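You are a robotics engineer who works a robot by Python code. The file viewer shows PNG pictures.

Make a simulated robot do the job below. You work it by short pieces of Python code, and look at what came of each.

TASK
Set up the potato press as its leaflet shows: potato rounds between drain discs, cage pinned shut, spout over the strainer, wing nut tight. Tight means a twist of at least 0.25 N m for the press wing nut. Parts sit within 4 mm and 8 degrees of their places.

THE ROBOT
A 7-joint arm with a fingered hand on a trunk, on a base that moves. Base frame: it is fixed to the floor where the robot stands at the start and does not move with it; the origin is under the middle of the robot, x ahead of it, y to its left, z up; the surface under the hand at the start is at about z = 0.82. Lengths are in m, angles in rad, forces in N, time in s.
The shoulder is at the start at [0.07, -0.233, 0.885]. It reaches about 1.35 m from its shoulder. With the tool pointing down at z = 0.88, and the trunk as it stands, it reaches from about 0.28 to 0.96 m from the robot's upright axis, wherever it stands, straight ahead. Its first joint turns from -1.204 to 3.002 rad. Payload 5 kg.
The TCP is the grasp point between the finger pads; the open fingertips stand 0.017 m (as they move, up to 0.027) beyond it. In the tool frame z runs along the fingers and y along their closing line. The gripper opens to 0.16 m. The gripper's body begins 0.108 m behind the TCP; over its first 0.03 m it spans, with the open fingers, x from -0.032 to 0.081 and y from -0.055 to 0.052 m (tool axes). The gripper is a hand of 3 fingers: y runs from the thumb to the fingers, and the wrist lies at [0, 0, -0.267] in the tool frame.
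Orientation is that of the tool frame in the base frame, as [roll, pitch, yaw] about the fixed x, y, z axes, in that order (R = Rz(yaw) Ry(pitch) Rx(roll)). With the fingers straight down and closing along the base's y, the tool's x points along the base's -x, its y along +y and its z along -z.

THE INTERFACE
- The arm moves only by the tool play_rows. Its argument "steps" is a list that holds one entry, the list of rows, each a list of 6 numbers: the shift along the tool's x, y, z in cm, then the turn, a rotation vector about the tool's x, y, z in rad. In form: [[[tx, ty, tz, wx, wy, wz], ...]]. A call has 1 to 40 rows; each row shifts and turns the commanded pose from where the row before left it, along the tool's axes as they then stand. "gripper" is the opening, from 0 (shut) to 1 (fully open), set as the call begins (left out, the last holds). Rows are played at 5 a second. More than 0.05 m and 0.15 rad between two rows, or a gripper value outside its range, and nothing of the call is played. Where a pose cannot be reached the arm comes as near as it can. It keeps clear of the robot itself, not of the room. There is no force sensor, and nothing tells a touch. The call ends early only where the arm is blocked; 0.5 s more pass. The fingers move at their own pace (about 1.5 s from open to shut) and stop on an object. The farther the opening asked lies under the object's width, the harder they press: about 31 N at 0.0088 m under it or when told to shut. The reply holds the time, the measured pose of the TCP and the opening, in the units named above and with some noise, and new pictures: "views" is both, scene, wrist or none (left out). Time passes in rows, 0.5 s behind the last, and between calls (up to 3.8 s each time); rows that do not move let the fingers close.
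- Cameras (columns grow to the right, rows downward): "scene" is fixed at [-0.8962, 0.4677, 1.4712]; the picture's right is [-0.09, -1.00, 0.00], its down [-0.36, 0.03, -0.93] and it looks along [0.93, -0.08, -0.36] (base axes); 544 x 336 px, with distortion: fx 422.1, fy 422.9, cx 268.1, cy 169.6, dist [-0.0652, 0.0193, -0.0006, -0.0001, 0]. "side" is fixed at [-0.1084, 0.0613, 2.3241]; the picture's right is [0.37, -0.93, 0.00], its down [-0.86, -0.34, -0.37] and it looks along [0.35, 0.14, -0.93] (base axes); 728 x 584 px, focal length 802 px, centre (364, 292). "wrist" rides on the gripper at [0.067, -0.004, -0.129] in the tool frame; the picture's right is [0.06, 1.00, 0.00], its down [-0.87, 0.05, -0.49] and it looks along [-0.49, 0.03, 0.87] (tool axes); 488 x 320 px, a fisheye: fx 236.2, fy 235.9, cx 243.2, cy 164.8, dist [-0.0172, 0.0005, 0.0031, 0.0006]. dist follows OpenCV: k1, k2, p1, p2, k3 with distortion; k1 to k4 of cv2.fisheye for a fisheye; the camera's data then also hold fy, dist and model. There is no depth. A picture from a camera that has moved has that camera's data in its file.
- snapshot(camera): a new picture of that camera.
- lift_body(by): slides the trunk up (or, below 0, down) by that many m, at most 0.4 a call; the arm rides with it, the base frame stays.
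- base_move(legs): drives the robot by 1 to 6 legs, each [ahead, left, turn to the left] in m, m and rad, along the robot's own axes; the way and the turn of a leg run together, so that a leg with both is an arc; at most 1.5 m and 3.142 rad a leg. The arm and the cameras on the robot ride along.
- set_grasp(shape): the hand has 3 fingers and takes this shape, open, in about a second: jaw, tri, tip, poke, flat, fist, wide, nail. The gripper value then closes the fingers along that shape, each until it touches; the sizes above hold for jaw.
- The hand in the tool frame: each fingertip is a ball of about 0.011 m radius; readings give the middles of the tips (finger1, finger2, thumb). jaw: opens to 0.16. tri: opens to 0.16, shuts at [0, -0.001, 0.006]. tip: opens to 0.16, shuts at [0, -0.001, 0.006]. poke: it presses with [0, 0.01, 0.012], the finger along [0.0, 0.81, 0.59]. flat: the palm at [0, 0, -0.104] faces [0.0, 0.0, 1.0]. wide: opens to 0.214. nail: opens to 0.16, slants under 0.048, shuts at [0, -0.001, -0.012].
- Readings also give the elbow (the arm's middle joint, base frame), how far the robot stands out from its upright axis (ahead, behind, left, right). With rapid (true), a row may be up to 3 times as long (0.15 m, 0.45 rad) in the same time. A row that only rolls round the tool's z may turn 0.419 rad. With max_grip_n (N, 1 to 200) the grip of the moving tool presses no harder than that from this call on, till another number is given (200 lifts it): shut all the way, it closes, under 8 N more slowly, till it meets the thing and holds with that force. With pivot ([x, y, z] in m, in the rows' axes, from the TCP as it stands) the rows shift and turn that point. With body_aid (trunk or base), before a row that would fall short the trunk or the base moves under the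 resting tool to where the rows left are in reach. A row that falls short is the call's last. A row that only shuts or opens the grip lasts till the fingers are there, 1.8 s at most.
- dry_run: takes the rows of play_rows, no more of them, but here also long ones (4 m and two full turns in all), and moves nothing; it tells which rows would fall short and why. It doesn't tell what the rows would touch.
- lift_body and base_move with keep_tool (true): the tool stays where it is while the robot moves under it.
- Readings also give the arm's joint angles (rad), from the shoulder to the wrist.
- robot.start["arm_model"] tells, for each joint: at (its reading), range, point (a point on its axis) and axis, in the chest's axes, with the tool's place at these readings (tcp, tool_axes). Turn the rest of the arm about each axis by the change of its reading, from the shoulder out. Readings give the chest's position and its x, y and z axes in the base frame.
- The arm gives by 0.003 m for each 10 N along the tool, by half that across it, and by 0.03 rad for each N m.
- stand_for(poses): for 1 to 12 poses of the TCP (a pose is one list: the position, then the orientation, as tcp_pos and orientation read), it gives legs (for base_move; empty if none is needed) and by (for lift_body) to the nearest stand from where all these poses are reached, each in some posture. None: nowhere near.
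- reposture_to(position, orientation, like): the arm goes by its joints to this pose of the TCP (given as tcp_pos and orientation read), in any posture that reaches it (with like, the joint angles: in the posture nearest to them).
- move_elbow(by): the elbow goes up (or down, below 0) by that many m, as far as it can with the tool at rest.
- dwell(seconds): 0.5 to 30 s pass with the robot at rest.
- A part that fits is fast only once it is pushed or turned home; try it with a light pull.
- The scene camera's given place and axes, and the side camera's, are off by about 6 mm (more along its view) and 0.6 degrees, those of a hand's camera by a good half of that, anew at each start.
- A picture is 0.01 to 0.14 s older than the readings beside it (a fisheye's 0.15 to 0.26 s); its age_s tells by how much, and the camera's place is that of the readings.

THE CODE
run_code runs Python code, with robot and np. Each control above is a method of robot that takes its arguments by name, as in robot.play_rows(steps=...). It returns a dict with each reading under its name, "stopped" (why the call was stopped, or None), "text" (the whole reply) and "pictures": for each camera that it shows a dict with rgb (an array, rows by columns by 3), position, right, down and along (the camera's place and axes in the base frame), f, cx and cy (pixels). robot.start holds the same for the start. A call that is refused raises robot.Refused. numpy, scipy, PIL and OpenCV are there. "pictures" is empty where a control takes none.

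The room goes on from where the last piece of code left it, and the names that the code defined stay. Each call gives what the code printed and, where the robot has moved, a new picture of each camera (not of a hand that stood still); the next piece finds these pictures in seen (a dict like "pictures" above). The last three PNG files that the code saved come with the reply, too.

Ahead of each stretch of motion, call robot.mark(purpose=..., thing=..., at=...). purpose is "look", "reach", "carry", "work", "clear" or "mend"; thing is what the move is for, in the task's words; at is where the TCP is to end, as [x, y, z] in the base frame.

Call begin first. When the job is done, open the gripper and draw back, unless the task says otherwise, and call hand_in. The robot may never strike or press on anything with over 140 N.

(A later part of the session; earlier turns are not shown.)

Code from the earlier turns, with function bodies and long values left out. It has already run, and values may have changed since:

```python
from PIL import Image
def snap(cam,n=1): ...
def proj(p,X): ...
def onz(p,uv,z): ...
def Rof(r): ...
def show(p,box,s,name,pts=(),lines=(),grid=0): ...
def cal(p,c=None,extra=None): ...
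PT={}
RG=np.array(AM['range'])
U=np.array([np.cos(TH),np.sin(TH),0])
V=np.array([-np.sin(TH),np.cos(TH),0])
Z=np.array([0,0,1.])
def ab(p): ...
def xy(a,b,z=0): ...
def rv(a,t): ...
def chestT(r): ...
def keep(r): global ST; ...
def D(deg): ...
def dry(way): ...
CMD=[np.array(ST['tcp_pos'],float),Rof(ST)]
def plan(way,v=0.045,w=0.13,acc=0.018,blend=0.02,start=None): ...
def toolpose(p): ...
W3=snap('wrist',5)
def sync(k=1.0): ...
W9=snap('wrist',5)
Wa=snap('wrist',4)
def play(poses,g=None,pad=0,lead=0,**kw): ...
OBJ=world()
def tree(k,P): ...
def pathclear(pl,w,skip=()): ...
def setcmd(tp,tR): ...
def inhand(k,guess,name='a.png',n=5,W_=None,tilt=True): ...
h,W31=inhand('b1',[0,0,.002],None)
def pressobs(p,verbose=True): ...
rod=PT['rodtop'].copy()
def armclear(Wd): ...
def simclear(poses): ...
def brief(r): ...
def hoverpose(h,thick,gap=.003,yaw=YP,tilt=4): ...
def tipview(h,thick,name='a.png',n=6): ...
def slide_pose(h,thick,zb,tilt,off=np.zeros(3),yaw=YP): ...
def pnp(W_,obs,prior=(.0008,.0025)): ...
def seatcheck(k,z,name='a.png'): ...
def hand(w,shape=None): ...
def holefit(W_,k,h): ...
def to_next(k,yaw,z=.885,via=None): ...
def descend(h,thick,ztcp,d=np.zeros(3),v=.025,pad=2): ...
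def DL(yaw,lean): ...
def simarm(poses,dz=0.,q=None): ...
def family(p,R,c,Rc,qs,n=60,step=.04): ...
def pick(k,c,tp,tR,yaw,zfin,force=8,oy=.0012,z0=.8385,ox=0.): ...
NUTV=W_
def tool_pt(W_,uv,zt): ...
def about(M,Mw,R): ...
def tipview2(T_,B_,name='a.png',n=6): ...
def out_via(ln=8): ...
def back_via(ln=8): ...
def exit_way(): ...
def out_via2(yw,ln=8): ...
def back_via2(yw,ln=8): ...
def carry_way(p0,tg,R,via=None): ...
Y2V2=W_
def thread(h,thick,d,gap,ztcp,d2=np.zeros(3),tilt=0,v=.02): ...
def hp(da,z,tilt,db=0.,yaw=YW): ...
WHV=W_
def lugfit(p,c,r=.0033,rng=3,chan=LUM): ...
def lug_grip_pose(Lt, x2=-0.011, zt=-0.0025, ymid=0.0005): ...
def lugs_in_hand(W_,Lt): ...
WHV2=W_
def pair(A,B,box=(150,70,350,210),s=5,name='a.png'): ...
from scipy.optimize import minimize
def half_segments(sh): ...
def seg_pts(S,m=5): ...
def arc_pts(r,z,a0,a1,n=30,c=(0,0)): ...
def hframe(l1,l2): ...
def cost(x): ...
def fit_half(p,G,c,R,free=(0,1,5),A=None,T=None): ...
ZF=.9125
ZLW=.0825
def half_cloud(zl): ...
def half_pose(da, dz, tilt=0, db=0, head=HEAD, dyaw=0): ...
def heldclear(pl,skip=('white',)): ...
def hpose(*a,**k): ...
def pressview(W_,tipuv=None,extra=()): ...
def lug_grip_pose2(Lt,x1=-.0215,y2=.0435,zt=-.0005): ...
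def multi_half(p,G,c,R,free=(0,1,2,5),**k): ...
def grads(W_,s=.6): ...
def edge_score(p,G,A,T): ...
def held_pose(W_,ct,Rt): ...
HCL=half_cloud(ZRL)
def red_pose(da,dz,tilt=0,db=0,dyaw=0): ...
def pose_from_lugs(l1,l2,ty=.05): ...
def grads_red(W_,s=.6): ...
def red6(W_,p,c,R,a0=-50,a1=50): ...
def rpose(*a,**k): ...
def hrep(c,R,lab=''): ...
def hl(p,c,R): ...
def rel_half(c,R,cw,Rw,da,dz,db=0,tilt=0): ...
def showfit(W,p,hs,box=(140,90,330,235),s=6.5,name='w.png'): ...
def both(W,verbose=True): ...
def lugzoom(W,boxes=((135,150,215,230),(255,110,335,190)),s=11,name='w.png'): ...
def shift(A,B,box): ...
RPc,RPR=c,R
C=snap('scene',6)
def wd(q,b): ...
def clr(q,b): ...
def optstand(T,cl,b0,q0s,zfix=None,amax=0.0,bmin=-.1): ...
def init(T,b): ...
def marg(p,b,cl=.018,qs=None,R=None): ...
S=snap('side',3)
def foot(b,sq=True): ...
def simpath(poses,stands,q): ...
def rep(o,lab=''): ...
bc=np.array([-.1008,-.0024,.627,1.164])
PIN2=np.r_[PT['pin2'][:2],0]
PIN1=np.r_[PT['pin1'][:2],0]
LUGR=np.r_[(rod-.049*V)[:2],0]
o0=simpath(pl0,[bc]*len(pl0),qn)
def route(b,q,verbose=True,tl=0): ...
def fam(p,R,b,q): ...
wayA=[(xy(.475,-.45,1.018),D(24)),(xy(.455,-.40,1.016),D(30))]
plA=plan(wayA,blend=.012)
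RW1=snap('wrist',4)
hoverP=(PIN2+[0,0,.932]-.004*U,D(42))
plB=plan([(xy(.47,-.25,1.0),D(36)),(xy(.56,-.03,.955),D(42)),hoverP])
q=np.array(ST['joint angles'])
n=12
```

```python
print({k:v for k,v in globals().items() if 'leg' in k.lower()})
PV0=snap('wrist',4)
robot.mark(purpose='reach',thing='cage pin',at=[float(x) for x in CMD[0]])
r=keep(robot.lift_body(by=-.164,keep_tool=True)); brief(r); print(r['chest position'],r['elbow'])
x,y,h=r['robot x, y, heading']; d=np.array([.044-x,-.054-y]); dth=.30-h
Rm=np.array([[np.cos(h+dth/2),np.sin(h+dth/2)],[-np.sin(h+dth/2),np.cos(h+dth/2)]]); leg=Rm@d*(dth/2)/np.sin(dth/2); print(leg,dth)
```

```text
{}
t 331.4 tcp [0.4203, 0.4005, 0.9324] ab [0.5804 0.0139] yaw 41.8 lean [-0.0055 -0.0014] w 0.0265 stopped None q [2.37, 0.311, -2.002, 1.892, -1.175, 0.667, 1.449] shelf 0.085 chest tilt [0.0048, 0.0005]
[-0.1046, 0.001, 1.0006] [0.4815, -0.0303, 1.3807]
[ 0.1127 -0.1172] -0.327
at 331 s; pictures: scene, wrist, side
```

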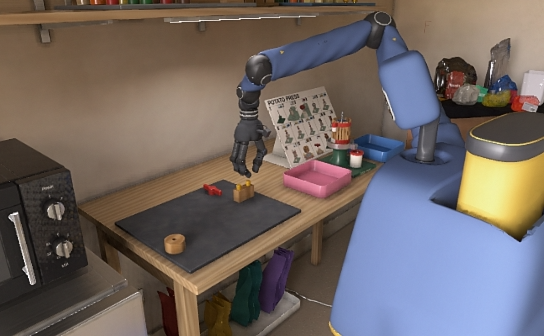

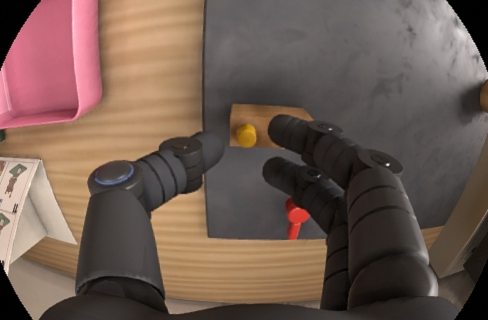

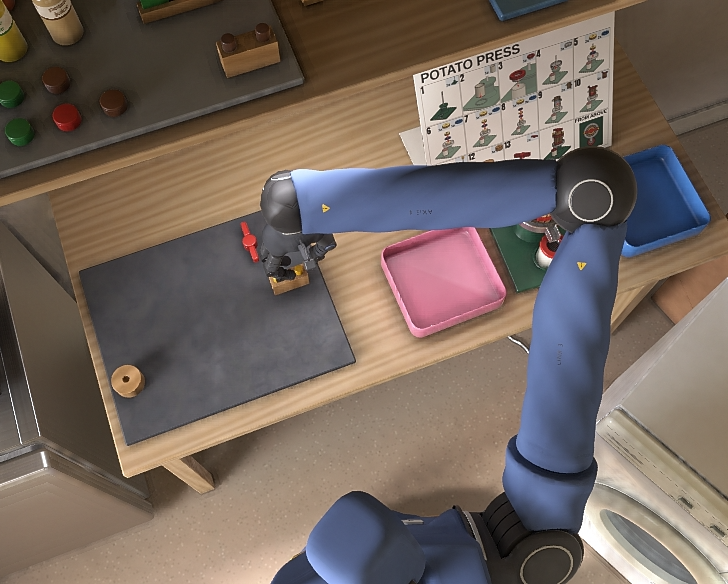

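```python
r=keep(robot.base_move(legs=[[float(leg[0]),float(leg[1]),float(dth)]],keep_tool=True)); brief(r); print(r['text'])
```

```text
t 335.1 tcp [0.4136, 0.4068, 0.9313] ab [0.5797 0.023 ] yaw 42.2 lean [-0.0048 -0.0022] w 0.0265 stopped None q [2.368, -0.15, -1.728, 1.751, -1.103, 0.721, 1.585] shelf 0.084 chest tilt [0.0035, 0.001]
clock: 335.1
tcp_pos: [0.4136, 0.4068, 0.9313]
orientation: [3.14, -0.005, -2.405]
width: 0.0265
shape: jaw
fingertips: [[0.0147, 0.0237, 0.0064], [-0.0155, 0.0228, 0.006], [-0.0004, -0.0249, 0.0049]]
joint angles: [2.368, -0.15, -1.728, 1.751, -1.103, 0.721, 1.585]
elbow: [0.5123, -0.0189, 1.3901]
trunk travel left (down, up): [-0.391, 0.549]
robot x, y, heading: [0.0387, -0.0516, 0.31]
stands out: [0.559, 0.28, 0.401, 0.312]
chest position: [0.0444, -0.0491, 1.0005]
chest axes: [[0.9534, 0.3018, -0.0037], [-0.3018, 0.9534, 0.0001], [0.0035, 0.001, 1.0]]
at 335 s; pictures: scene, wrist, side
```

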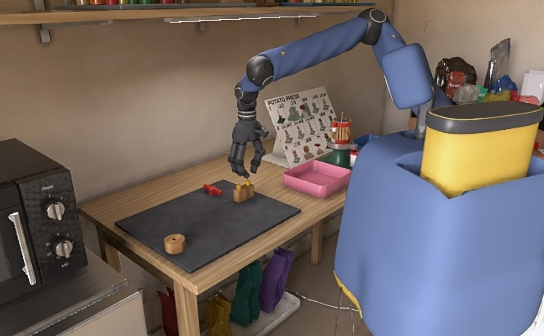

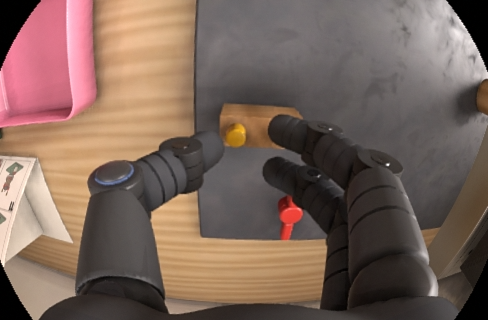

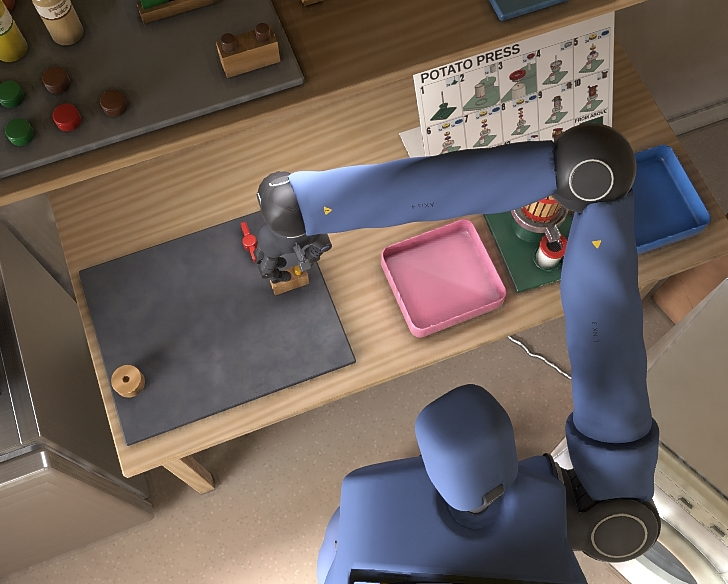

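```python
from scipy.ndimage import map_coordinates
from scipy.spatial import ConvexHull
from scipy.optimize import least_squares
PV1=snap('wrist',6)
def yel(W_):
    f=W_.get('f32',W_['rgb']).astype(float); return (np.minimum(f[...,0],f[...,1]*1.35)-f[...,2])/(f[...,0]+f[...,2]*.5+25)
def blob_edge(W_,uv,thr=None,rmax=40,n=48,ch=None):
    Y=yel(W_) if ch is None else ch; out=[]
    for t in np.linspace(0,2*np.pi,n,endpoint=False):
        s=np.arange(0,rmax,.1); v=map_coordinates(Y,[uv[1]+s*np.sin(t),uv[0]+s*np.cos(t)],order=1,mode='nearest')
        k=np.argmax(v<.47)
        if k<5: continue
        hi=v[max(0,k-25):k].max(); lo=v[k:k+25].min(); m=(hi+lo)/2; k0=max(0,k-25); kk=k0+np.argmax(v[k0:k+25]<m)
        out.append([uv[0]+s[kk]*np.cos(t),uv[1]+s[kk]*np.sin(t)])
    return np.array(out)
def head_cloud(r,h,ch=.0015):
    t=np.linspace(0,2*np.pi,48,endpoint=False); c=np.c_[np.cos(t),np.sin(t),0*t]
    return np.concatenate([c*r+[0,0,0.0005],c*r+[0,0,h-ch],c*(r-.3*ch)+[0,0,h-.3*ch],c*(r-ch)+[0,0,h]])
def hull_res(p,X,E):
    H=ConvexHull(proj(p,X)); return (E@H.equations[:,:2].T+H.equations[:,2]).max(1)
views=[('Wa',Wa),('W3',W3),('W9',W9),('PV0',PV0),('PV1',PV1),('Y2V2',Y2V2)]
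obs=[]; ims=[]
for n,W_ in views:
    p=cal(W_)
    for k in ('pin1','pin2'):
        uv=proj(p,PT[k]-[0,0,.003])[0]
        if not(20<uv[0]<468 and 20<uv[1]<300): continue
        if yel(W_)[int(uv[1]),int(uv[0])]<.55: continue
        E=blob_edge(W_,uv); obs.append((n,k,p,E)); u,v=uv.astype(int)
        ims.append(show(W_,(u-32,v-32,u+32,v+32),6,None,pts=E[::2]))
I=Image.new('RGB',(384*5,384*2))
for i,im in enumerate(ims[:10]): I.paste(im,(384*(i%5),384*(i//5)))
I.save('a.png'); print([(o[0],o[1],len(o[3])) for o in obs])
```

```text
[('Wa', 'pin1', 48), ('Wa', 'pin2', 48), ('W3', 'pin2', 48), ('PV0', 'pin2', 48), ('PV1', 'pin2', 48), ('Y2V2', 'pin1', 48)]
at 335 s; pictures: a.png
```

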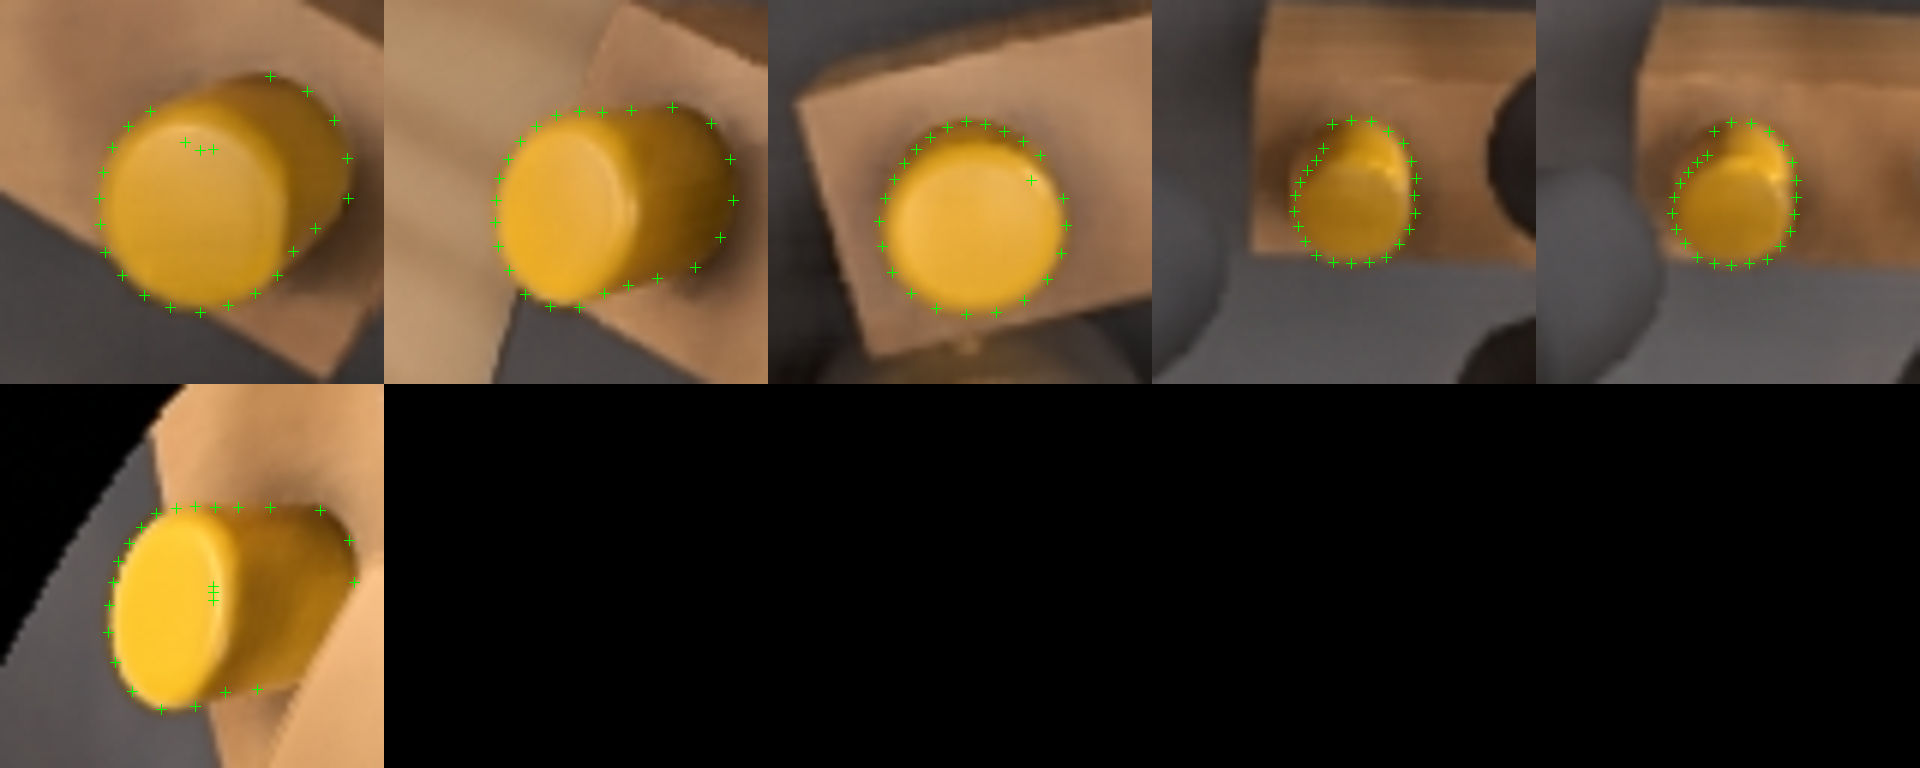

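```python
vn=sorted({o[0] for o in obs})
def fpin(x):
    r,h,zb=x[4:7]; out=[]
    for n,k,p,E in obs:
        c=np.r_[x[0:2] if k=='pin1' else x[2:4],zb]; j=vn.index(n); dp=x[7+3*j:10+3*j]
        e=hull_res(p,c+dp+head_cloud(r,h),E); out.append(np.tanh(e/.8)*.8/.3/2.5)
    out.append(x[7:]/.0012)
    return np.concatenate(out)
x0=np.r_[PT['pin1'][:2],PT['pin2'][:2],.008,.015,.875,np.zeros(3*len(vn))]
s=least_squares(fpin,x0,x_scale=.001,diff_step=None); x=s.x
cov=np.linalg.inv(s.jac.T@s.jac); print(x[:7].round(4),(1000*np.sqrt(np.diag(cov))[:7]).round(2)); print(vn,(x[7:].reshape(-1,3)*1000).round(1))
bn=np.r_[ST['chest position'][:2],np.arctan2(ST['chest axes'][0][1],ST['chest axes'][0][0]),ST['chest position'][2]]; print(bn)
q=np.array(ST['joint angles']); c_,Rc_=chestT(ST)
F=family(np.array(ST['tcp_pos']),Rof(ST),c_,Rc_,q)
def carry_pin(start,lug,zh=1.075): return plan([(np.r_[start[0][:2],.95],D(42)),(xy(.50,-.18,1.0),D(42)),(xy(.47,ab(lug)[1]+.06,1.065),D(42)),(lug-.03*U+[0,0,zh+.004],D(42)),(lug+[0,0,zh],D(42))],start=start,blend=.012)
plc=carry_pin((PIN2+[0,0,.935],D(42)),LUGR)
for i,cl,qq,Wd in F[::2]:
    o=simarm(plc,q=qq); print(i,'elbow z',Wd[3][2].round(3),'clr min',round(min(x[0] for x in o),3),'q end',o[-1][1].round(2),'marg',round(min(np.minimum(x[1]-RG[:,0],RG[:,1]-x[1])[:6].min() for x in o),2))
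```

```text
[0.3954 0.4422 0.4262 0.4087 0.008  0.0163 0.8687] [0.65 0.76 0.85 0.57 0.1  0.35 1.56]
['PV0', 'PV1', 'W3', 'Wa', 'Y2V2'] [[-0.6  0.2  0.3]
 [-0.4  0.1  0.4]
 [ 0.8  0.4 -0.4]
 [-0.3 -1.3 -0.1]
 [ 0.4  0.6 -0.1]]
[ 0.0444 -0.0491  0.3066  1.0005]
-41 elbow z 1.492 clr min 0.02 q end [ 2.82  0.34 -2.57  1.84 -0.94  0.99  0.79] marg 0.0
-39 elbow z 1.493 clr min 0.02 q end [ 2.82  0.34 -2.57  1.84 -0.94  0.99  0.79] marg 0.0
-37 elbow z 1.494 clr min 0.02 q end [ 2.82  0.34 -2.57  1.84 -0.94  0.99  0.79] marg 0.0
-35 elbow z 1.494 clr min 0.02 q end [ 2.82  0.34 -2.57  1.84 -0.94  0.99  0.79] marg 0.0
-33 elbow z 1.494 clr min 0.02 q end [ 2.82  0.34 -2.57  1.84 -0.94  0.99  0.79] marg 0.0
-31 elbow z 1.493 clr min 0.02 q end [ 2.82  0.34 -2.57  1.84 -0.94  0.99  0.79] marg 0.0
-29 elbow z 1.491 clr min 0.02 q end [ 2.82  0.34 -2.57  1.84 -0.94  0.99  0.79] marg 0.0
-27 elbow z 1.489 clr min 0.02 q end [ 2.82  0.34 -2.57  1.84 -0.94  0.99  0.79] marg 0.0
-25 elbow z 1.486 clr min 0.02 q end [ 2.82  0.34 -2.57  1.84 -0.94  0.99  0.79] marg 0.0
-23 elbow z 1.482 clr min 0.02 q end [ 2.82  0.34 -2.57  1.84 -0.94  0.99  0.79] marg 0.0
-21 elbow z 1.478 clr min 0.02 q end [ 2.82  0.34 -2.57  1.84 -0.94  0.99  0.79] marg 0.0
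-19 elbow z 1.473 clr min 0.02 q end [ 2.82  0.34 -2.57  1.84 -0.94  0.99  0.79] marg 0.0
-17 elbow z 1.467 clr min 0.02 q end [ 2.82  0.34 -2.57  1.84 -0.94  0.99  0.79] marg 0.0
-15 elbow z 1.461 clr min 0.02 q end [ 2.82  0.34 -2.57  1.84 -0.94  0.99  0.79] marg 0.0
-13 elbow z 1.454 clr min 0.02 q end [ 2.82  0.34 -2.57  1.84 -0.94  0.99  0.79] marg 0.0
-11 elbow z 1.447 clr min 0.02 q end [ 2.81  0.36 -2.54  1.83 -0.98  0.98  0.77] marg 0.03
-9 elbow z 1.439 clr min 0.02 q end [ 2.78  0.39 -2.48  1.83 -1.06  0.96  0.74] marg 0.09
-7 elbow z 1.43 clr min 0.018 q end [ 2.75  0.42 -2.42  1.82 -1.14  0.94  0.71] marg 0.15
-5 elbow z 1.42 clr min 0.015 q end [ 2.71  0.45 -2.36  1.81 -1.22  0.91  0.69] marg 0.21
-3 elbow z 1.41 clr min 0.012 q end [ 2.67  0.48 -2.29  1.8  -1.3   0.88  0.66] marg 0.16
-1 elbow z 1.399 clr min 0.009 q end [ 2.63  0.5  -2.22  1.79 -1.37  0.85  0.64] marg 0.09
0 elbow z 1.393 clr min 0.008 q end [ 2.61  0.51 -2.18  1.79 -1.41  0.84  0.63] marg 0.05
2 elbow z 1.381 clr min 0.006 q end [ 2.58  0.53 -2.13  1.78 -1.46  0.82  0.62] marg 0.0
4 elbow z 1.369 clr min 0.006 q end [ 2.58  0.53 -2.13  1.78 -1.46  0.82  0.62] marg 0.0
6 elbow z 1.356 clr min 0.006 q end [ 2.58  0.53 -2.13  1.78 -1.46  0.82  0.62] marg 0.0
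8 elbow z 1.342 clr min 0.006 q end [ 2.58  0.53 -2.13  1.78 -1.46  0.82  0.62] marg 0.0
10 elbow z 1.327 clr min 0.006 q end [ 2.58  0.53 -2.13  1.78 -1.46  0.82  0.62] marg 0.0
12 elbow z 1.312 clr min 0.006 q end [ 2.58  0.53 -2.13  1.78 -1.46  0.82  0.62] marg 0.0
14 elbow z 1.297 clr min 0.006 q end [ 2.58  0.53 -2.13  1.78 -1.46  0.82  0.62] marg 0.0
at 335 s; pictures: none, as the robot has not moved
```

```python
pcs=cal(C); pss=cal(S)   # stills from before the hand covered the pins
ims=[]
for W_,p,s_ in ((C,pcs,22),(S,pss,12)):
    uv=proj(p,(PT['pin1']+PT['pin2'])/2-[0,0,.02])[0].astype(int); hw=int(440/s_)
    L=[]
    for k in (x[0:2],x[2:4]):
        X=np.r_[k,x[6]]+head_cloud(x[4],x[5]); P=proj(p,X); H=ConvexHull(P); L.append(P[np.r_[H.vertices,H.vertices[0]]])
    m=(x[0:2]+x[2:4])/2
    for z in (.831,x[6]): L.append(proj(p,[np.r_[m,z]+U*i*.015+V*j*.0375 for i,j in((1,1),(1,-1),(-1,-1),(-1,1),(1,1))]))
    ims.append(show(W_,(uv[0]-hw,uv[1]-hw,uv[0]+hw,uv[1]+hw),s_,None,lines=L))
I=Image.new('RGB',(1760,880)); I.paste(ims[0],(0,0)); I.paste(ims[1],(880,0)); I.save('a.png')
p=cal(PV1); L=[]
for z in (.831,x[6]): L.append(proj(p,[np.r_[m,z]+U*i*.015+V*j*.0375 for i,j in((1,1),(1,-1),(-1,-1),(-1,1),(1,1))]))
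show(PV1,(200,85,320,165),10,'b.png',lines=L)
```

```text
at 335 s; pictures: a.png, b.png
```

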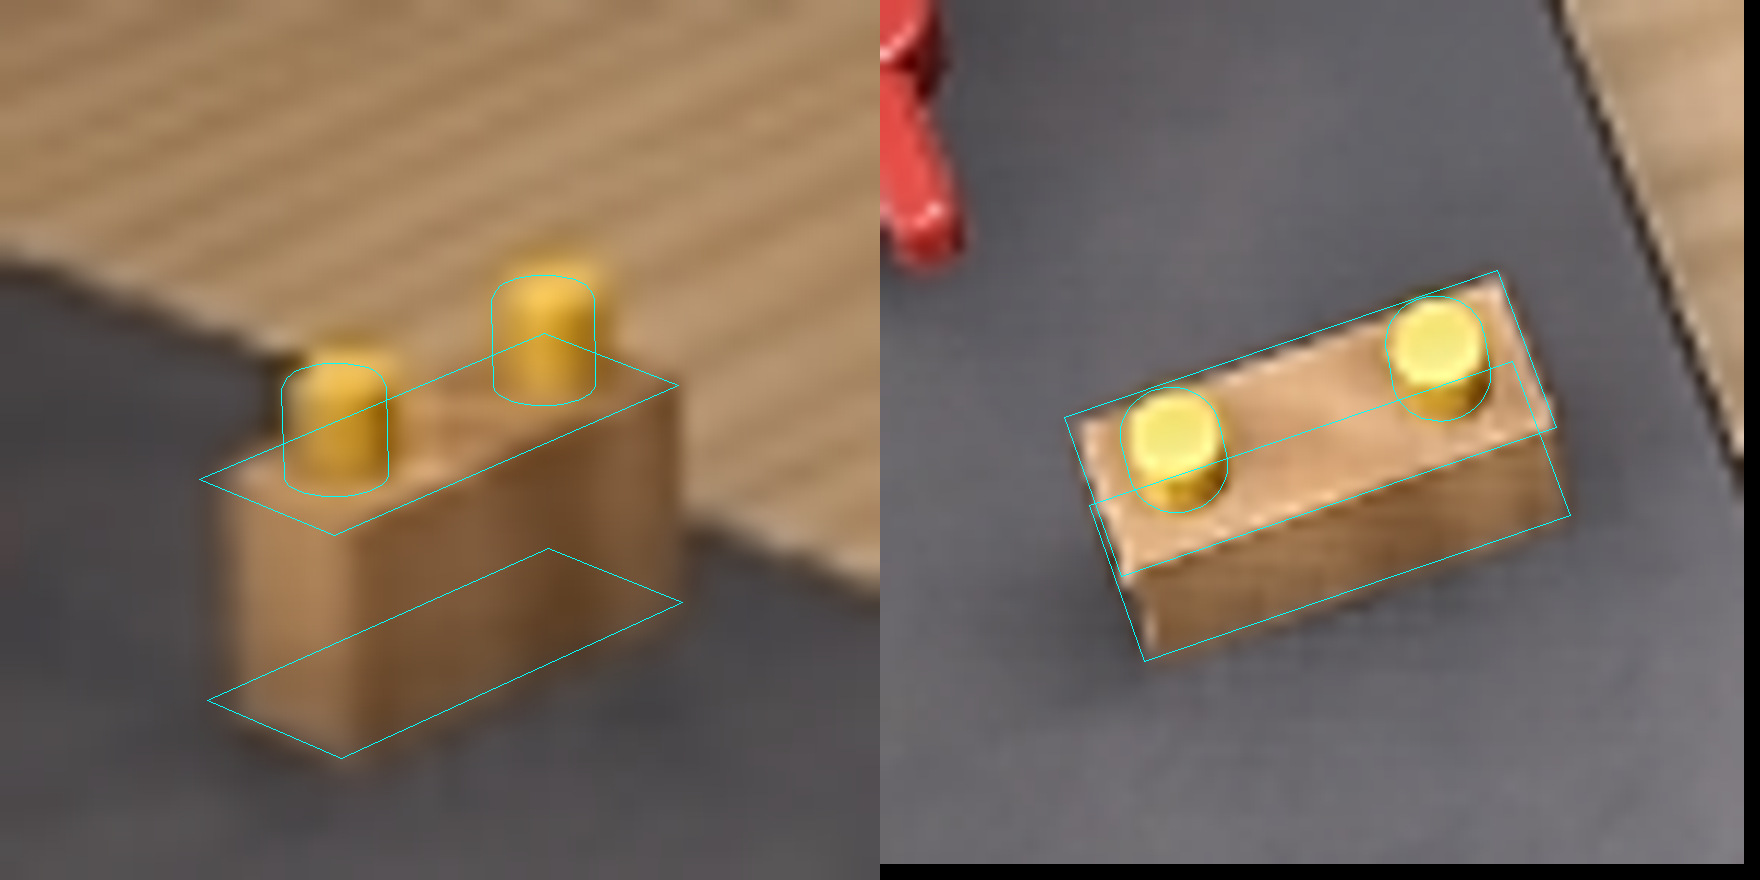

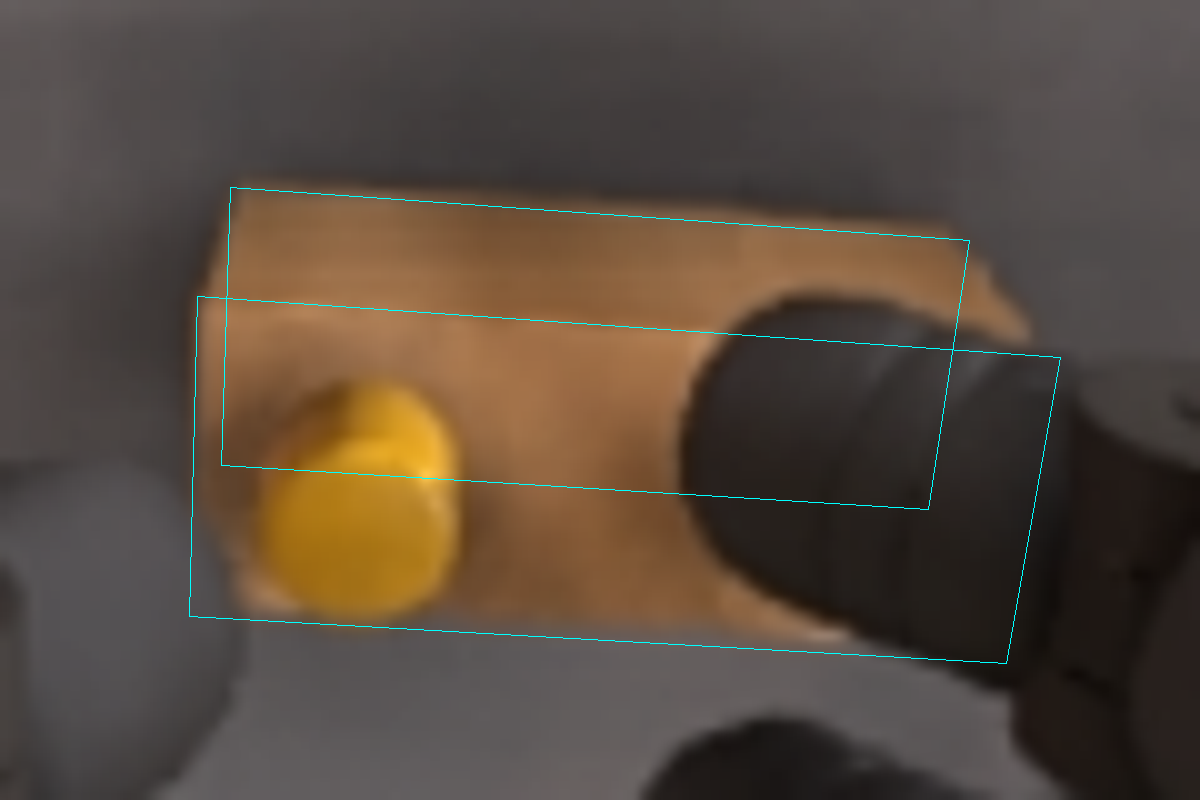

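```python
r=keep(robot.move_elbow(by=.04)); brief(r); print(r['elbow'])
PIN2=np.r_[x[2:4],0]; PIN1=np.r_[x[0:2],0]; ZH_=.8712
def pin_in_tool(W_,guess,r=.008,h=.016,zfix=None,axis=None):
    p=cal(W_); tp,tR=toolpose(p); uv=proj(p,guess+[0,0,h*.7])[0]; E=blob_edge(W_,uv)
    def f(y):
        c=np.r_[y[:2],y[2] if zfix is None else zfix]; return np.r_[np.tanh(hull_res(p,c+head_cloud(r,h),E)/.6),(y[2]-guess[2])/.01]
    s=least_squares(f,guess,x_scale=.001); c=np.r_[s.x[:2],s.x[2] if zfix is None else zfix]
    print('head base',c.round(4),'ab',ab(c),'in tool',(1000*tR.T@(c-tp)).round(1),'rms',np.sqrt(np.mean(s.fun**2)).round(2)); return c,tp,tR,p,E
W=snap('wrist',6); c,tp,tR,p,E=pin_in_tool(W,PIN2+[0,0,ZH_]); c,tp,tR,p,E=pin_in_tool(W,PIN2+[0,0,ZH_],zfix=ZH_)
CMD[0],CMD[1]=np.array(ST['tcp_pos']),Rof(ST); setcmd(tp,tR)
Rg=D(42.25); tg=np.r_[c[:2],.903]-Rg[:,1]*.0035
print(tg-CMD[0])
robot.mark(purpose='reach',thing='cage pin',at=[float(tg[0]),float(tg[1]),.891])
pl=plan([(np.r_[tg[:2],.912],Rg),(tg,Rg)],v=.02,acc=.008,blend=.003); print(pathclear(pl,.026))
r=play(pl,pad=2)
W=snap('wrist',6); c,tp,tR,p,E=pin_in_tool(W,c); c,tp,tR,p,E=pin_in_tool(W,c,zfix=ZH_)
show(W,(180,100,340,220),7,'w.png',pts=E[::2])
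```

```text
t 336.1 tcp [0.4139, 0.4079, 0.9323] ab [0.5806 0.0236] yaw 42.2 lean [-0.0041 -0.0029] w 0.0265 stopped None q [2.478, -0.166, -1.84, 1.77, -0.908, 0.785, 1.656] shelf 0.086 chest tilt [0.0034, 0.0008]
[0.4686, -0.0238, 1.4225]
head base [0.426  0.4069 0.8729] ab [0.589  0.0148] in tool [-8.3 -7.5 59.3] rms 0.55
head base [0.4265 0.4075 0.8712] ab [0.5897 0.0149] in tool [-9.1 -7.4 61. ] rms 0.55
[ 0.0141 -0.0023 -0.0293]
[(0.0227, 'pin1'), (0.0177, 'pin1'), (0.0085, 'pin2'), (0.0052, 'pin2')]
t 337.5 tcp [0.4283, 0.4047, 0.9024] ab [0.5891 0.0116] yaw 42.2 lean [-0.0048 -0.0022] w 0.0265 stopped None q [2.438, -0.164, -1.864, 1.787, -0.901, 0.735, 1.651] shelf 0.094 chest tilt [0.0034, 0.0008]
   rows 6 err mm (a,b,z) [-0.5  0.2 -0.6] rot mrad [ 1.6  5.  -0.8]
head base [0.4272 0.4089 0.8683] ab [0.5912 0.0154] in tool [-2.3  3.9 34.7] rms 0.68
head base [0.4262 0.4081 0.8712] ab [0.5899 0.0155] in tool [-1.   4.  31.8] rms 0.7
at 338 s; pictures: scene, wrist, side, w.png
```

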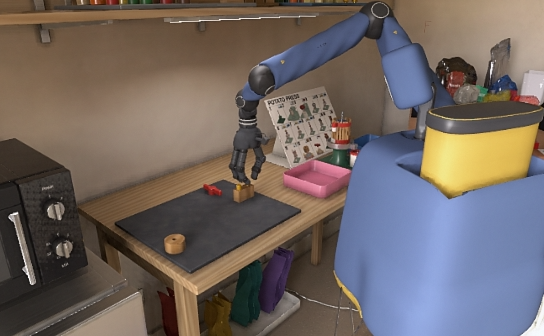

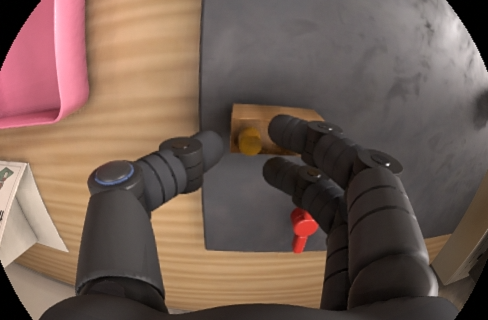

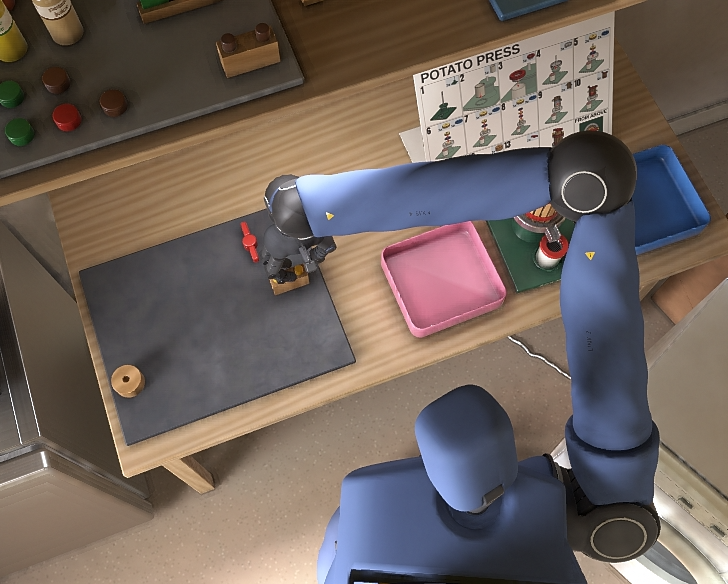

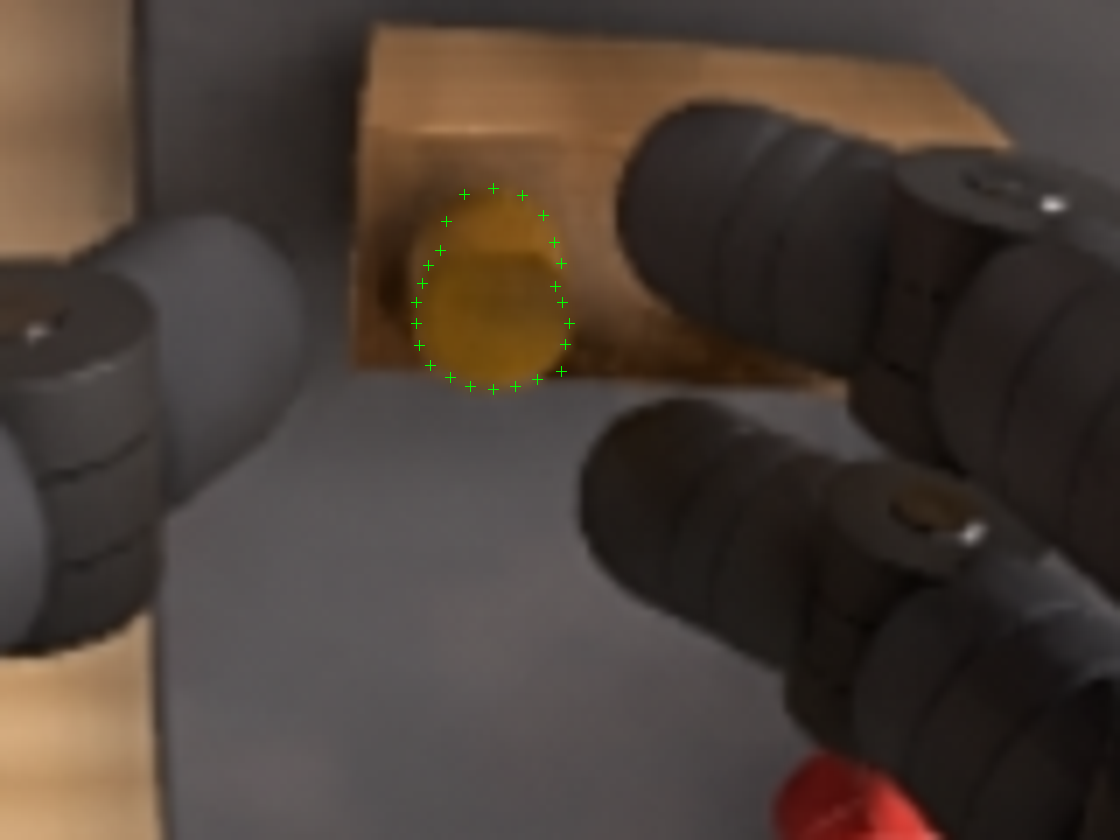

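```python
d=tR@np.array([-.001,.0002,.0121])
r=play([(CMD[0]+d*.5,CMD[1]),(CMD[0]+d,CMD[1])],pad=2)
W=snap('wrist',8); c,tp,tR,p,E=pin_in_tool(W,c); c,tp,tR,p,E=pin_in_tool(W,c,zfix=ZH_)
def gam(im,g=.6): return Image.fromarray((255*(np.array(im)/255.)**g).astype(np.uint8))
Lh=[]
X=c+head_cloud(.008,.016); P=proj(p,X); H=ConvexHull(P); Lh.append(P[np.r_[H.vertices,H.vertices[0]]])
for t in ST['fingertips']: 
    uv=proj(p,tp+tR@np.array(t))[0]; rr=236*.011/np.linalg.norm(tp+tR@np.array(t)-p['position']); Lh.append([uv+rr*np.array([np.cos(a),np.sin(a)]) for a in np.linspace(0,6.3,30)])
gam(show(W,(180,100,340,220),7,None,lines=Lh)).save('w.png'); PG0=W
```

```text
t 338.5 tcp [0.4277, 0.4059, 0.8923] ab [0.5895 0.0129] yaw 42.32 lean [-0.0054 -0.    ] w 0.0265 stopped None q [2.423, -0.171, -1.868, 1.789, -0.899, 0.717, 1.655] shelf 0.097 chest tilt [0.0032, 0.0006]
   rows 4 err mm (a,b,z) [-1.1  1.3  1.4] rot mrad [3.6 4.  1.2]
head base [0.4262 0.4088 0.8664] ab [0.5903 0.0161] in tool [-0.8  3.3 25.5] rms 0.58
head base [0.4276 0.4106 0.8712] ab [0.5926 0.0164] in tool [-3.1  3.6 20.8] rms 0.82
at 339 s; pictures: scene, wrist, side, w.png
```

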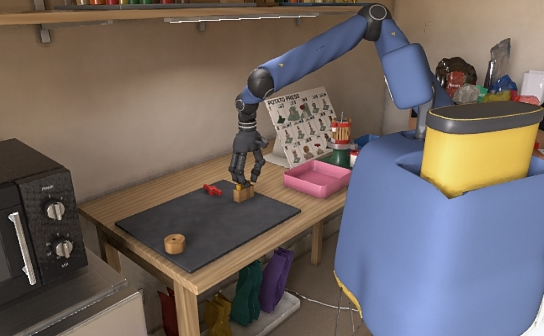

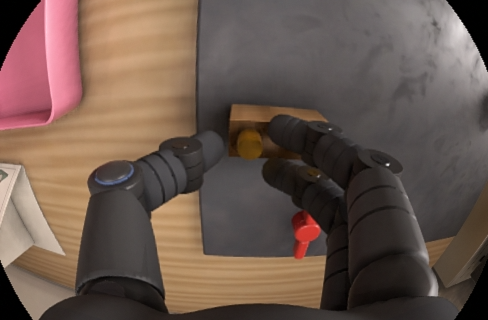

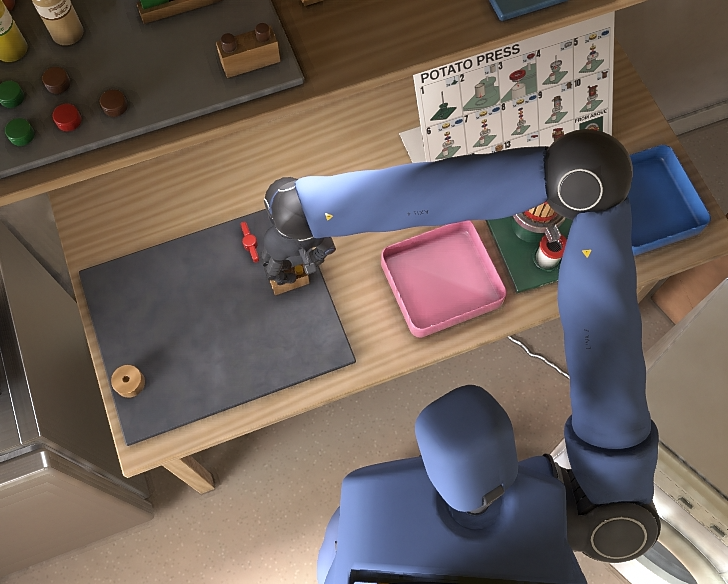

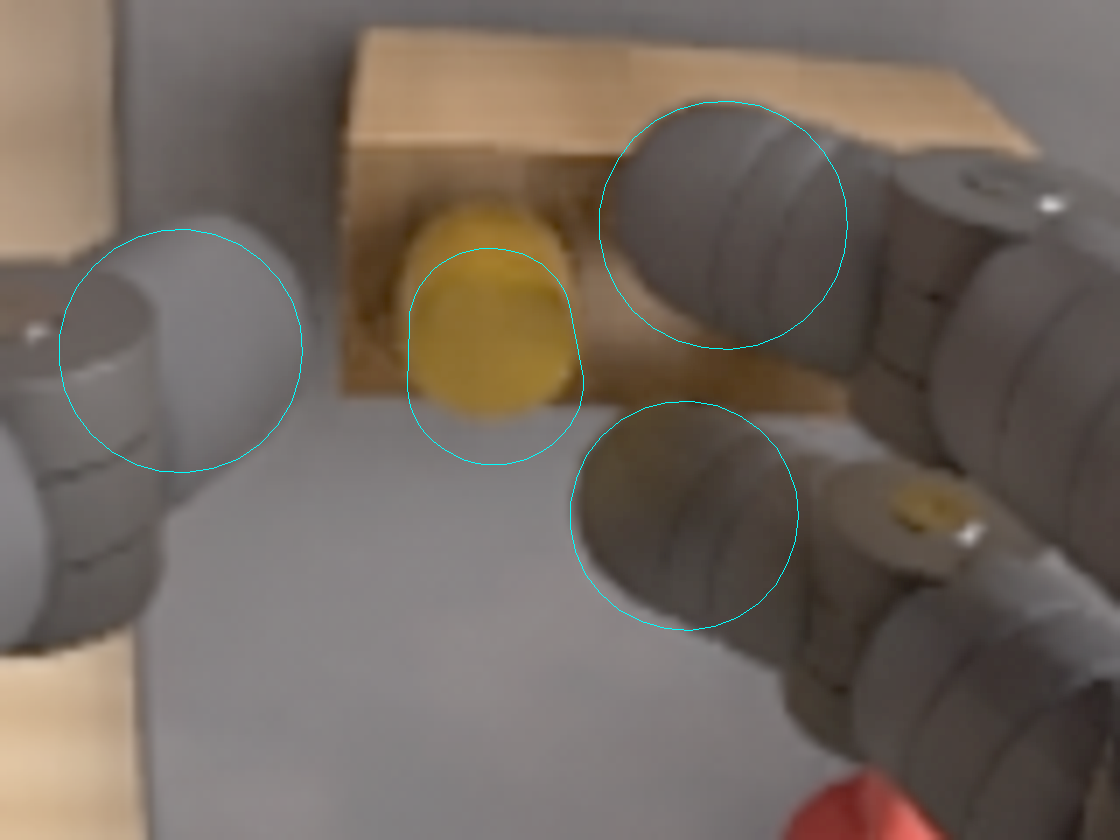

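```python
def ychan(W_):
    f=W_.get('f32',W_['rgb']).astype(float); return (f[...,1]-f[...,2])/(f[...,0]+8)
def head_score(p,Gs,c,r=.008,h=.016,R=None):
    X=head_cloud(r,h); X=c+(X if R is None else X@R.T)
    P=proj(p,X); H=ConvexHull(P); Q=P[np.r_[H.vertices,H.vertices[0]]]
    s=np.r_[0,np.cumsum(np.linalg.norm(np.diff(Q,axis=0),axis=1))]; t=np.linspace(0,s[-1],80,endpoint=False)
    f=lambda tt:np.c_[np.interp(tt%s[-1],s,Q[:,0]),np.interp(tt%s[-1],s,Q[:,1])]
    A=f(t); T=f(t+.5)-f(t-.5); N=np.c_[T[:,1],-T[:,0]]; N/=np.linalg.norm(N,axis=1)[:,None]; N*=np.sign(((A-A.mean(0))*N).sum(1))[:,None]
    g=lambda B:map_coordinates(Gs,[B[:,1],B[:,0]],order=3,prefilter=False)
    return np.mean(g(A-.9*N)-g(A+.9*N)),Q
def pin_fit(W_,guess,zfix=None,verbose=True):
    p=cal(W_); tp,tR=toolpose(p); Gs=ychan(W_); uv=proj(p,guess+[0,0,.008])[0]
    def mk(y):
        z=(guess[2]+y[2]/1000) if zfix is None else zfix
        return np.ravel(onz(p,uv+y[:2],z+.008))-[0,0,.008]
    st=max([(head_score(p,Gs,mk(np.array([i,j,0])))[0],i,j) for i in range(-6,7,2) for j in range(-6,7,2)])
    y0=np.array([st[1],st[2],0.]); s=minimize(lambda y:-head_score(p,Gs,mk(y))[0],y0,method='Nelder-Mead',options=dict(initial_simplex=y0+np.r_[np.zeros((1,3)),np.diag([1,1,2])],xatol=.01,fatol=1e-6))
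    c=mk(s.x)
    if verbose: print('head base',c.round(4),'ab',ab(c),'in tool',(1000*tR.T@(c-tp)).round(1),'score',round(-s.fun,3))
    return c,tp,tR,p,head_score(p,Gs,c)[1]
for n,W_ in (('Wa',Wa),('W3',W3),('PV0',PV0),('PV1',PV1),('PG0',PG0)):
    print(n); pin_fit(W_,PIN2+[0,0,ZH_]); c,tp,tR,p,Q=pin_fit(W_,PIN2+[0,0,ZH_],zfix=ZH_)
Image.fromarray(np.clip(ychan(PG0)[120:170,220:280]*400,0,255).astype(np.uint8)).resize((900,750),Image.BICUBIC).save('a.png')
gam(show(PG0,(210,110,290,180),12,None,lines=[Q])).save('w.png')
```

```text
Wa
head base [0.4252 0.4076 0.8698] ab [0.5889 0.0158] in tool [ 64.9 -83.7 -16.3] score 0.165
head base [0.4243 0.408  0.8712] ab [0.5884 0.0168] in tool [ 64.8 -82.6 -17.7] score 0.163
W3
head base [0.4266 0.4089 0.8706] ab [0.5907 0.0158] in tool [39.1 -3.9  8.9] score 0.169
head base [0.4265 0.4088 0.8712] ab [0.5906 0.0159] in tool [39.3 -3.9  8.2] score 0.168
PV0
head base [0.424  0.4076 0.8744] ab [0.5879 0.0167] in tool [-8.   1.8 57.8] score 0.146
head base [0.4249 0.4087 0.8712] ab [0.5893 0.0168] in tool [-9.3  2.  61.1] score 0.145
PV1
head base [0.424  0.4074 0.875 ] ab [0.5878 0.0165] in tool [-7.8 -6.1 57.7] score 0.144
head base [0.4252 0.4086 0.8712] ab [0.5894 0.0166] in tool [-9.5 -6.  61.5] score 0.143
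PG0
head base [0.4253 0.4087 0.8683] ab [0.5896 0.0166] in tool [-0.1  3.8 23.7] score 0.104
head base [0.4243 0.4076 0.8712] ab [0.5881 0.0165] in tool [ 1.4  3.7 20.8] score 0.103
at 339 s; pictures: a.png, w.png
```

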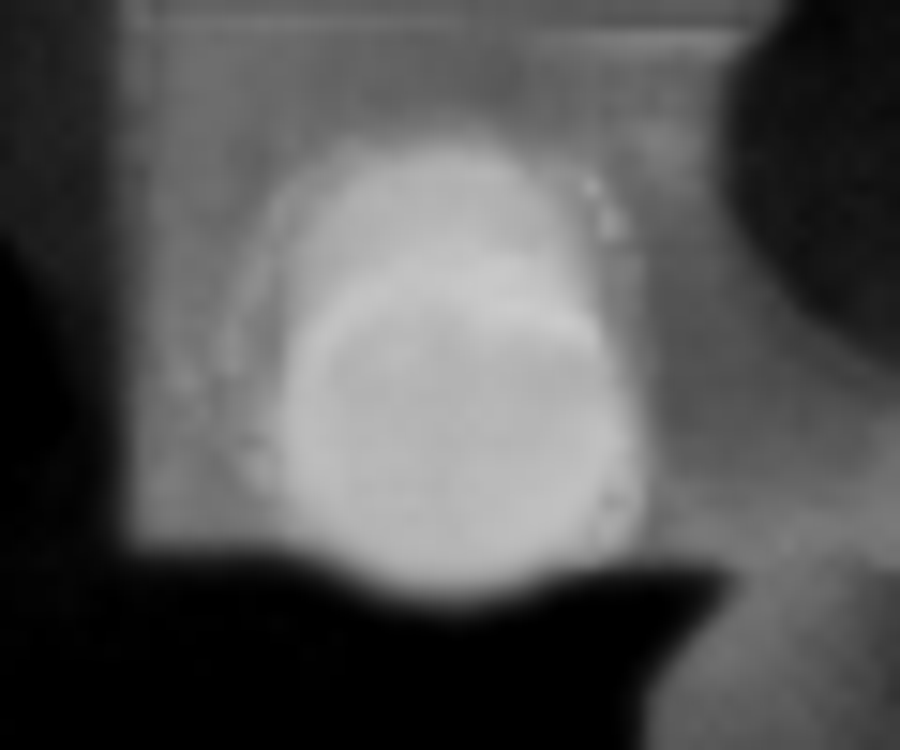

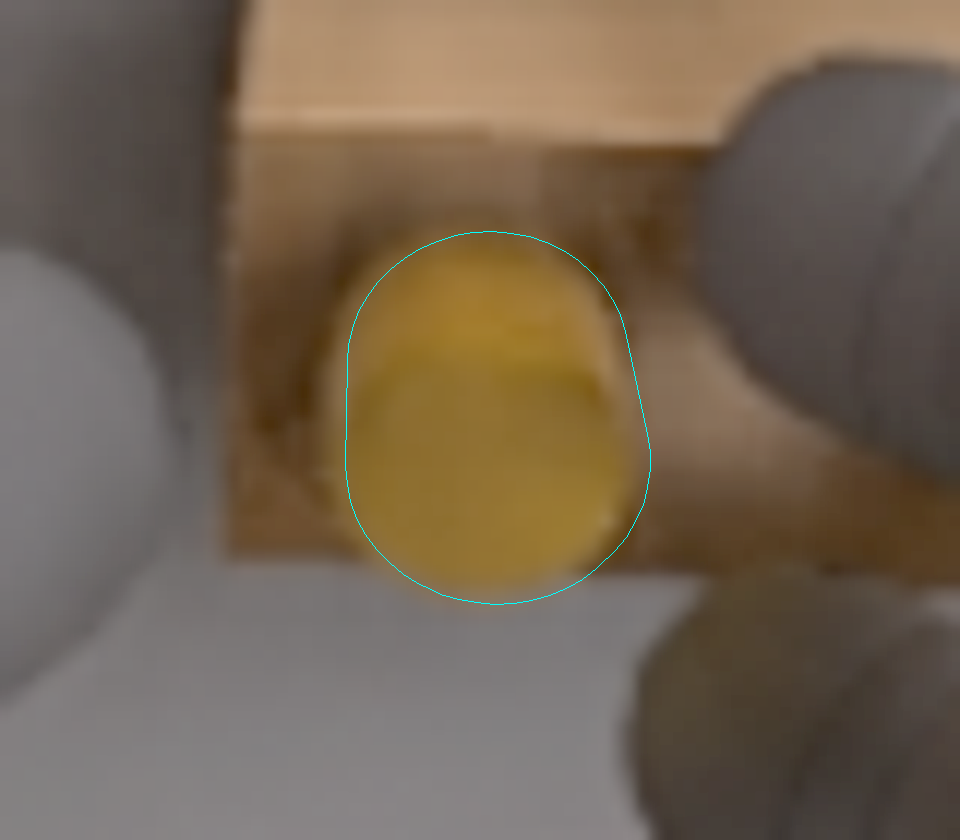

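```python
def wood(W_):
    f=W_.get('f32',W_['rgb']).astype(float); return f[...,0]-f[...,2]
def boxedges(y):
    cx,cy,yaw,hw,hl,zt,z0=y[:7]; u=rv(Z,yaw)@U; v=rv(Z,yaw)@V; c=np.array([cx,cy,0])
    P=lambda i,j,z:c+u*i*hw+v*j*hl+Z*z
    return [(P(1,-1,zt),P(1,1,zt)),(P(-1,-1,zt),P(1,-1,zt)),(P(-1,1,zt),P(1,1,zt)),(P(-1,-1,zt),P(-1,1,zt)),(P(-1,-1,z0),P(-1,1,z0)),(P(1,-1,z0),P(1,1,z0)),(P(-1,-1,z0),P(1,-1,z0)),(P(-1,1,z0),P(1,1,z0))]+[(P(i,j,z0),P(i,j,zt)) for i in(-1,1) for j in (-1,1)]
def boxobs(W_,p,y,dp,rngp=3.):
    Ch=wood(W_); Ed=boxedges(y); X=np.array([e for s in Ed for e in s])+dp; P=proj(p,X); H=ConvexHull(P); out=[]
    for a,b in Ed:
        for t in np.linspace(.08,.92,14):
            q=proj(p,[a+(b-a)*t+dp])[0]; d=H.equations[:,:2]@q+H.equations[:,2]
            if d.max()<-1.0 or not(8<q[0]<480 and 8<q[1]<312): continue
            q2=proj(p,[a+(b-a)*(t+.02)+dp])[0]; T=(q2-q)/np.linalg.norm(q2-q); N=np.array([T[1],-T[0]]); N*=np.sign(N@(q-P.mean(0)))
            s=np.arange(-rngp-2,rngp+2.01,.1); val=map_coordinates(Ch,[q[1]+s*N[1],q[0]+s*N[0]],order=3); g=-(val[10:]-val[:-10]); sm_=s[5:-5]; ok=np.abs(sm_)<=rngp; k=np.argmax(g*ok)
            if g[k]<8 or val[-1]>8 or val[0]<22 or val[0]>125: continue
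            out.append((Ed.index((a,b)) if False else [i for i,e in enumerate(Ed) if e[0] is a][0],t,q+N*sm_[k],N))
    return out
VW=[('Wa',Wa),('W3',W3),('W9',W9),('PV0',PV0),('PV1',PV1),('PG0',PG0),('WHV',WHV),('WHV2',WHV2),('NUTV',NUTV),('W31',W31)]
m=(PIN1+PIN2)/2; y=np.r_[m[:2],0,.015,.0375,.871,.831,np.zeros(3*len(VW))]
for it in range(3):
    OB=[boxobs(W_,cal(W_),y,y[7+3*j:10+3*j],4-it) for j,(n,W_) in enumerate(VW)]; PC=[cal(W_) for n,W_ in VW]
    def f(y):
        Ed=boxedges(y); r=[y[7:]/.0012,[(y[6]-.831)/.001]]
        for j,ob in enumerate(OB):
            if not ob: continue
            X=np.array([Ed[i][0]+(Ed[i][1]-Ed[i][0])*t for i,t,_,_ in ob])+y[7+3*j:10+3*j]; e=((proj(PC[j],X)-np.array([o[2] for o in ob]))*np.array([o[3] for o in ob])).sum(1); r.append(np.tanh(e/.7)*.7/.4)
        return np.concatenate(r)
    s=least_squares(f,y,x_scale=np.r_[.001,.001,.02,np.full(len(y)-3,.001)]); y=s.x
    print([len(o) for o in OB],y[:7].round(4),np.sqrt(np.mean(s.fun**2)).round(2))
print((1000*np.sqrt(np.diag(np.linalg.inv(s.jac.T@s.jac)))[:7]).round(2))
for j,(n,_) in enumerate(VW): print(n,(1000*y[7+3*j:10+3*j]).round(1))
j=5; tp,tR=toolpose(cal(PG0)); print('holder top in tool',(tR.T@(np.r_[PIN2[:2],y[5]]+y[7+3*j:10+3*j]-tp)*1000).round(1))
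BOXY=y.copy()
```

```text
[61, 65, 76, 67, 60, 45, 48, 61, 21, 28] [0.4093 0.424  0.0101 0.0135 0.0361 0.8735 0.8307] 0.61
[64, 66, 71, 70, 62, 51, 50, 61, 23, 30] [0.4093 0.424  0.0108 0.0136 0.0361 0.8726 0.8306] 0.55
[64, 68, 72, 72, 63, 52, 53, 62, 25, 29] [0.4093 0.424  0.0108 0.0136 0.0361 0.8727 0.8306] 0.54
[0.43 0.41 1.11 0.08 0.14 0.63 0.7 ]
Wa [-0.3  0.1 -0.8]
W3 [ 1.8  0.8 -0.6]
W9 [-0.5 -0.7  0.7]
PV0 [ 0.4 -0.5  0.4]
PV1 [ 0.5 -0.4  0.5]
PG0 [ 0.1 -1.2 -0.2]
WHV [-0.   0.5 -0.5]
WHV2 [-0.7  0.8  0.4]
NUTV [-0.5  0.1  0.2]
W31 [-0.9  0.6 -0.6]
holder top in tool [-0.   2.2 19.5]
at 339 s; pictures: none, as the robot has not moved
```

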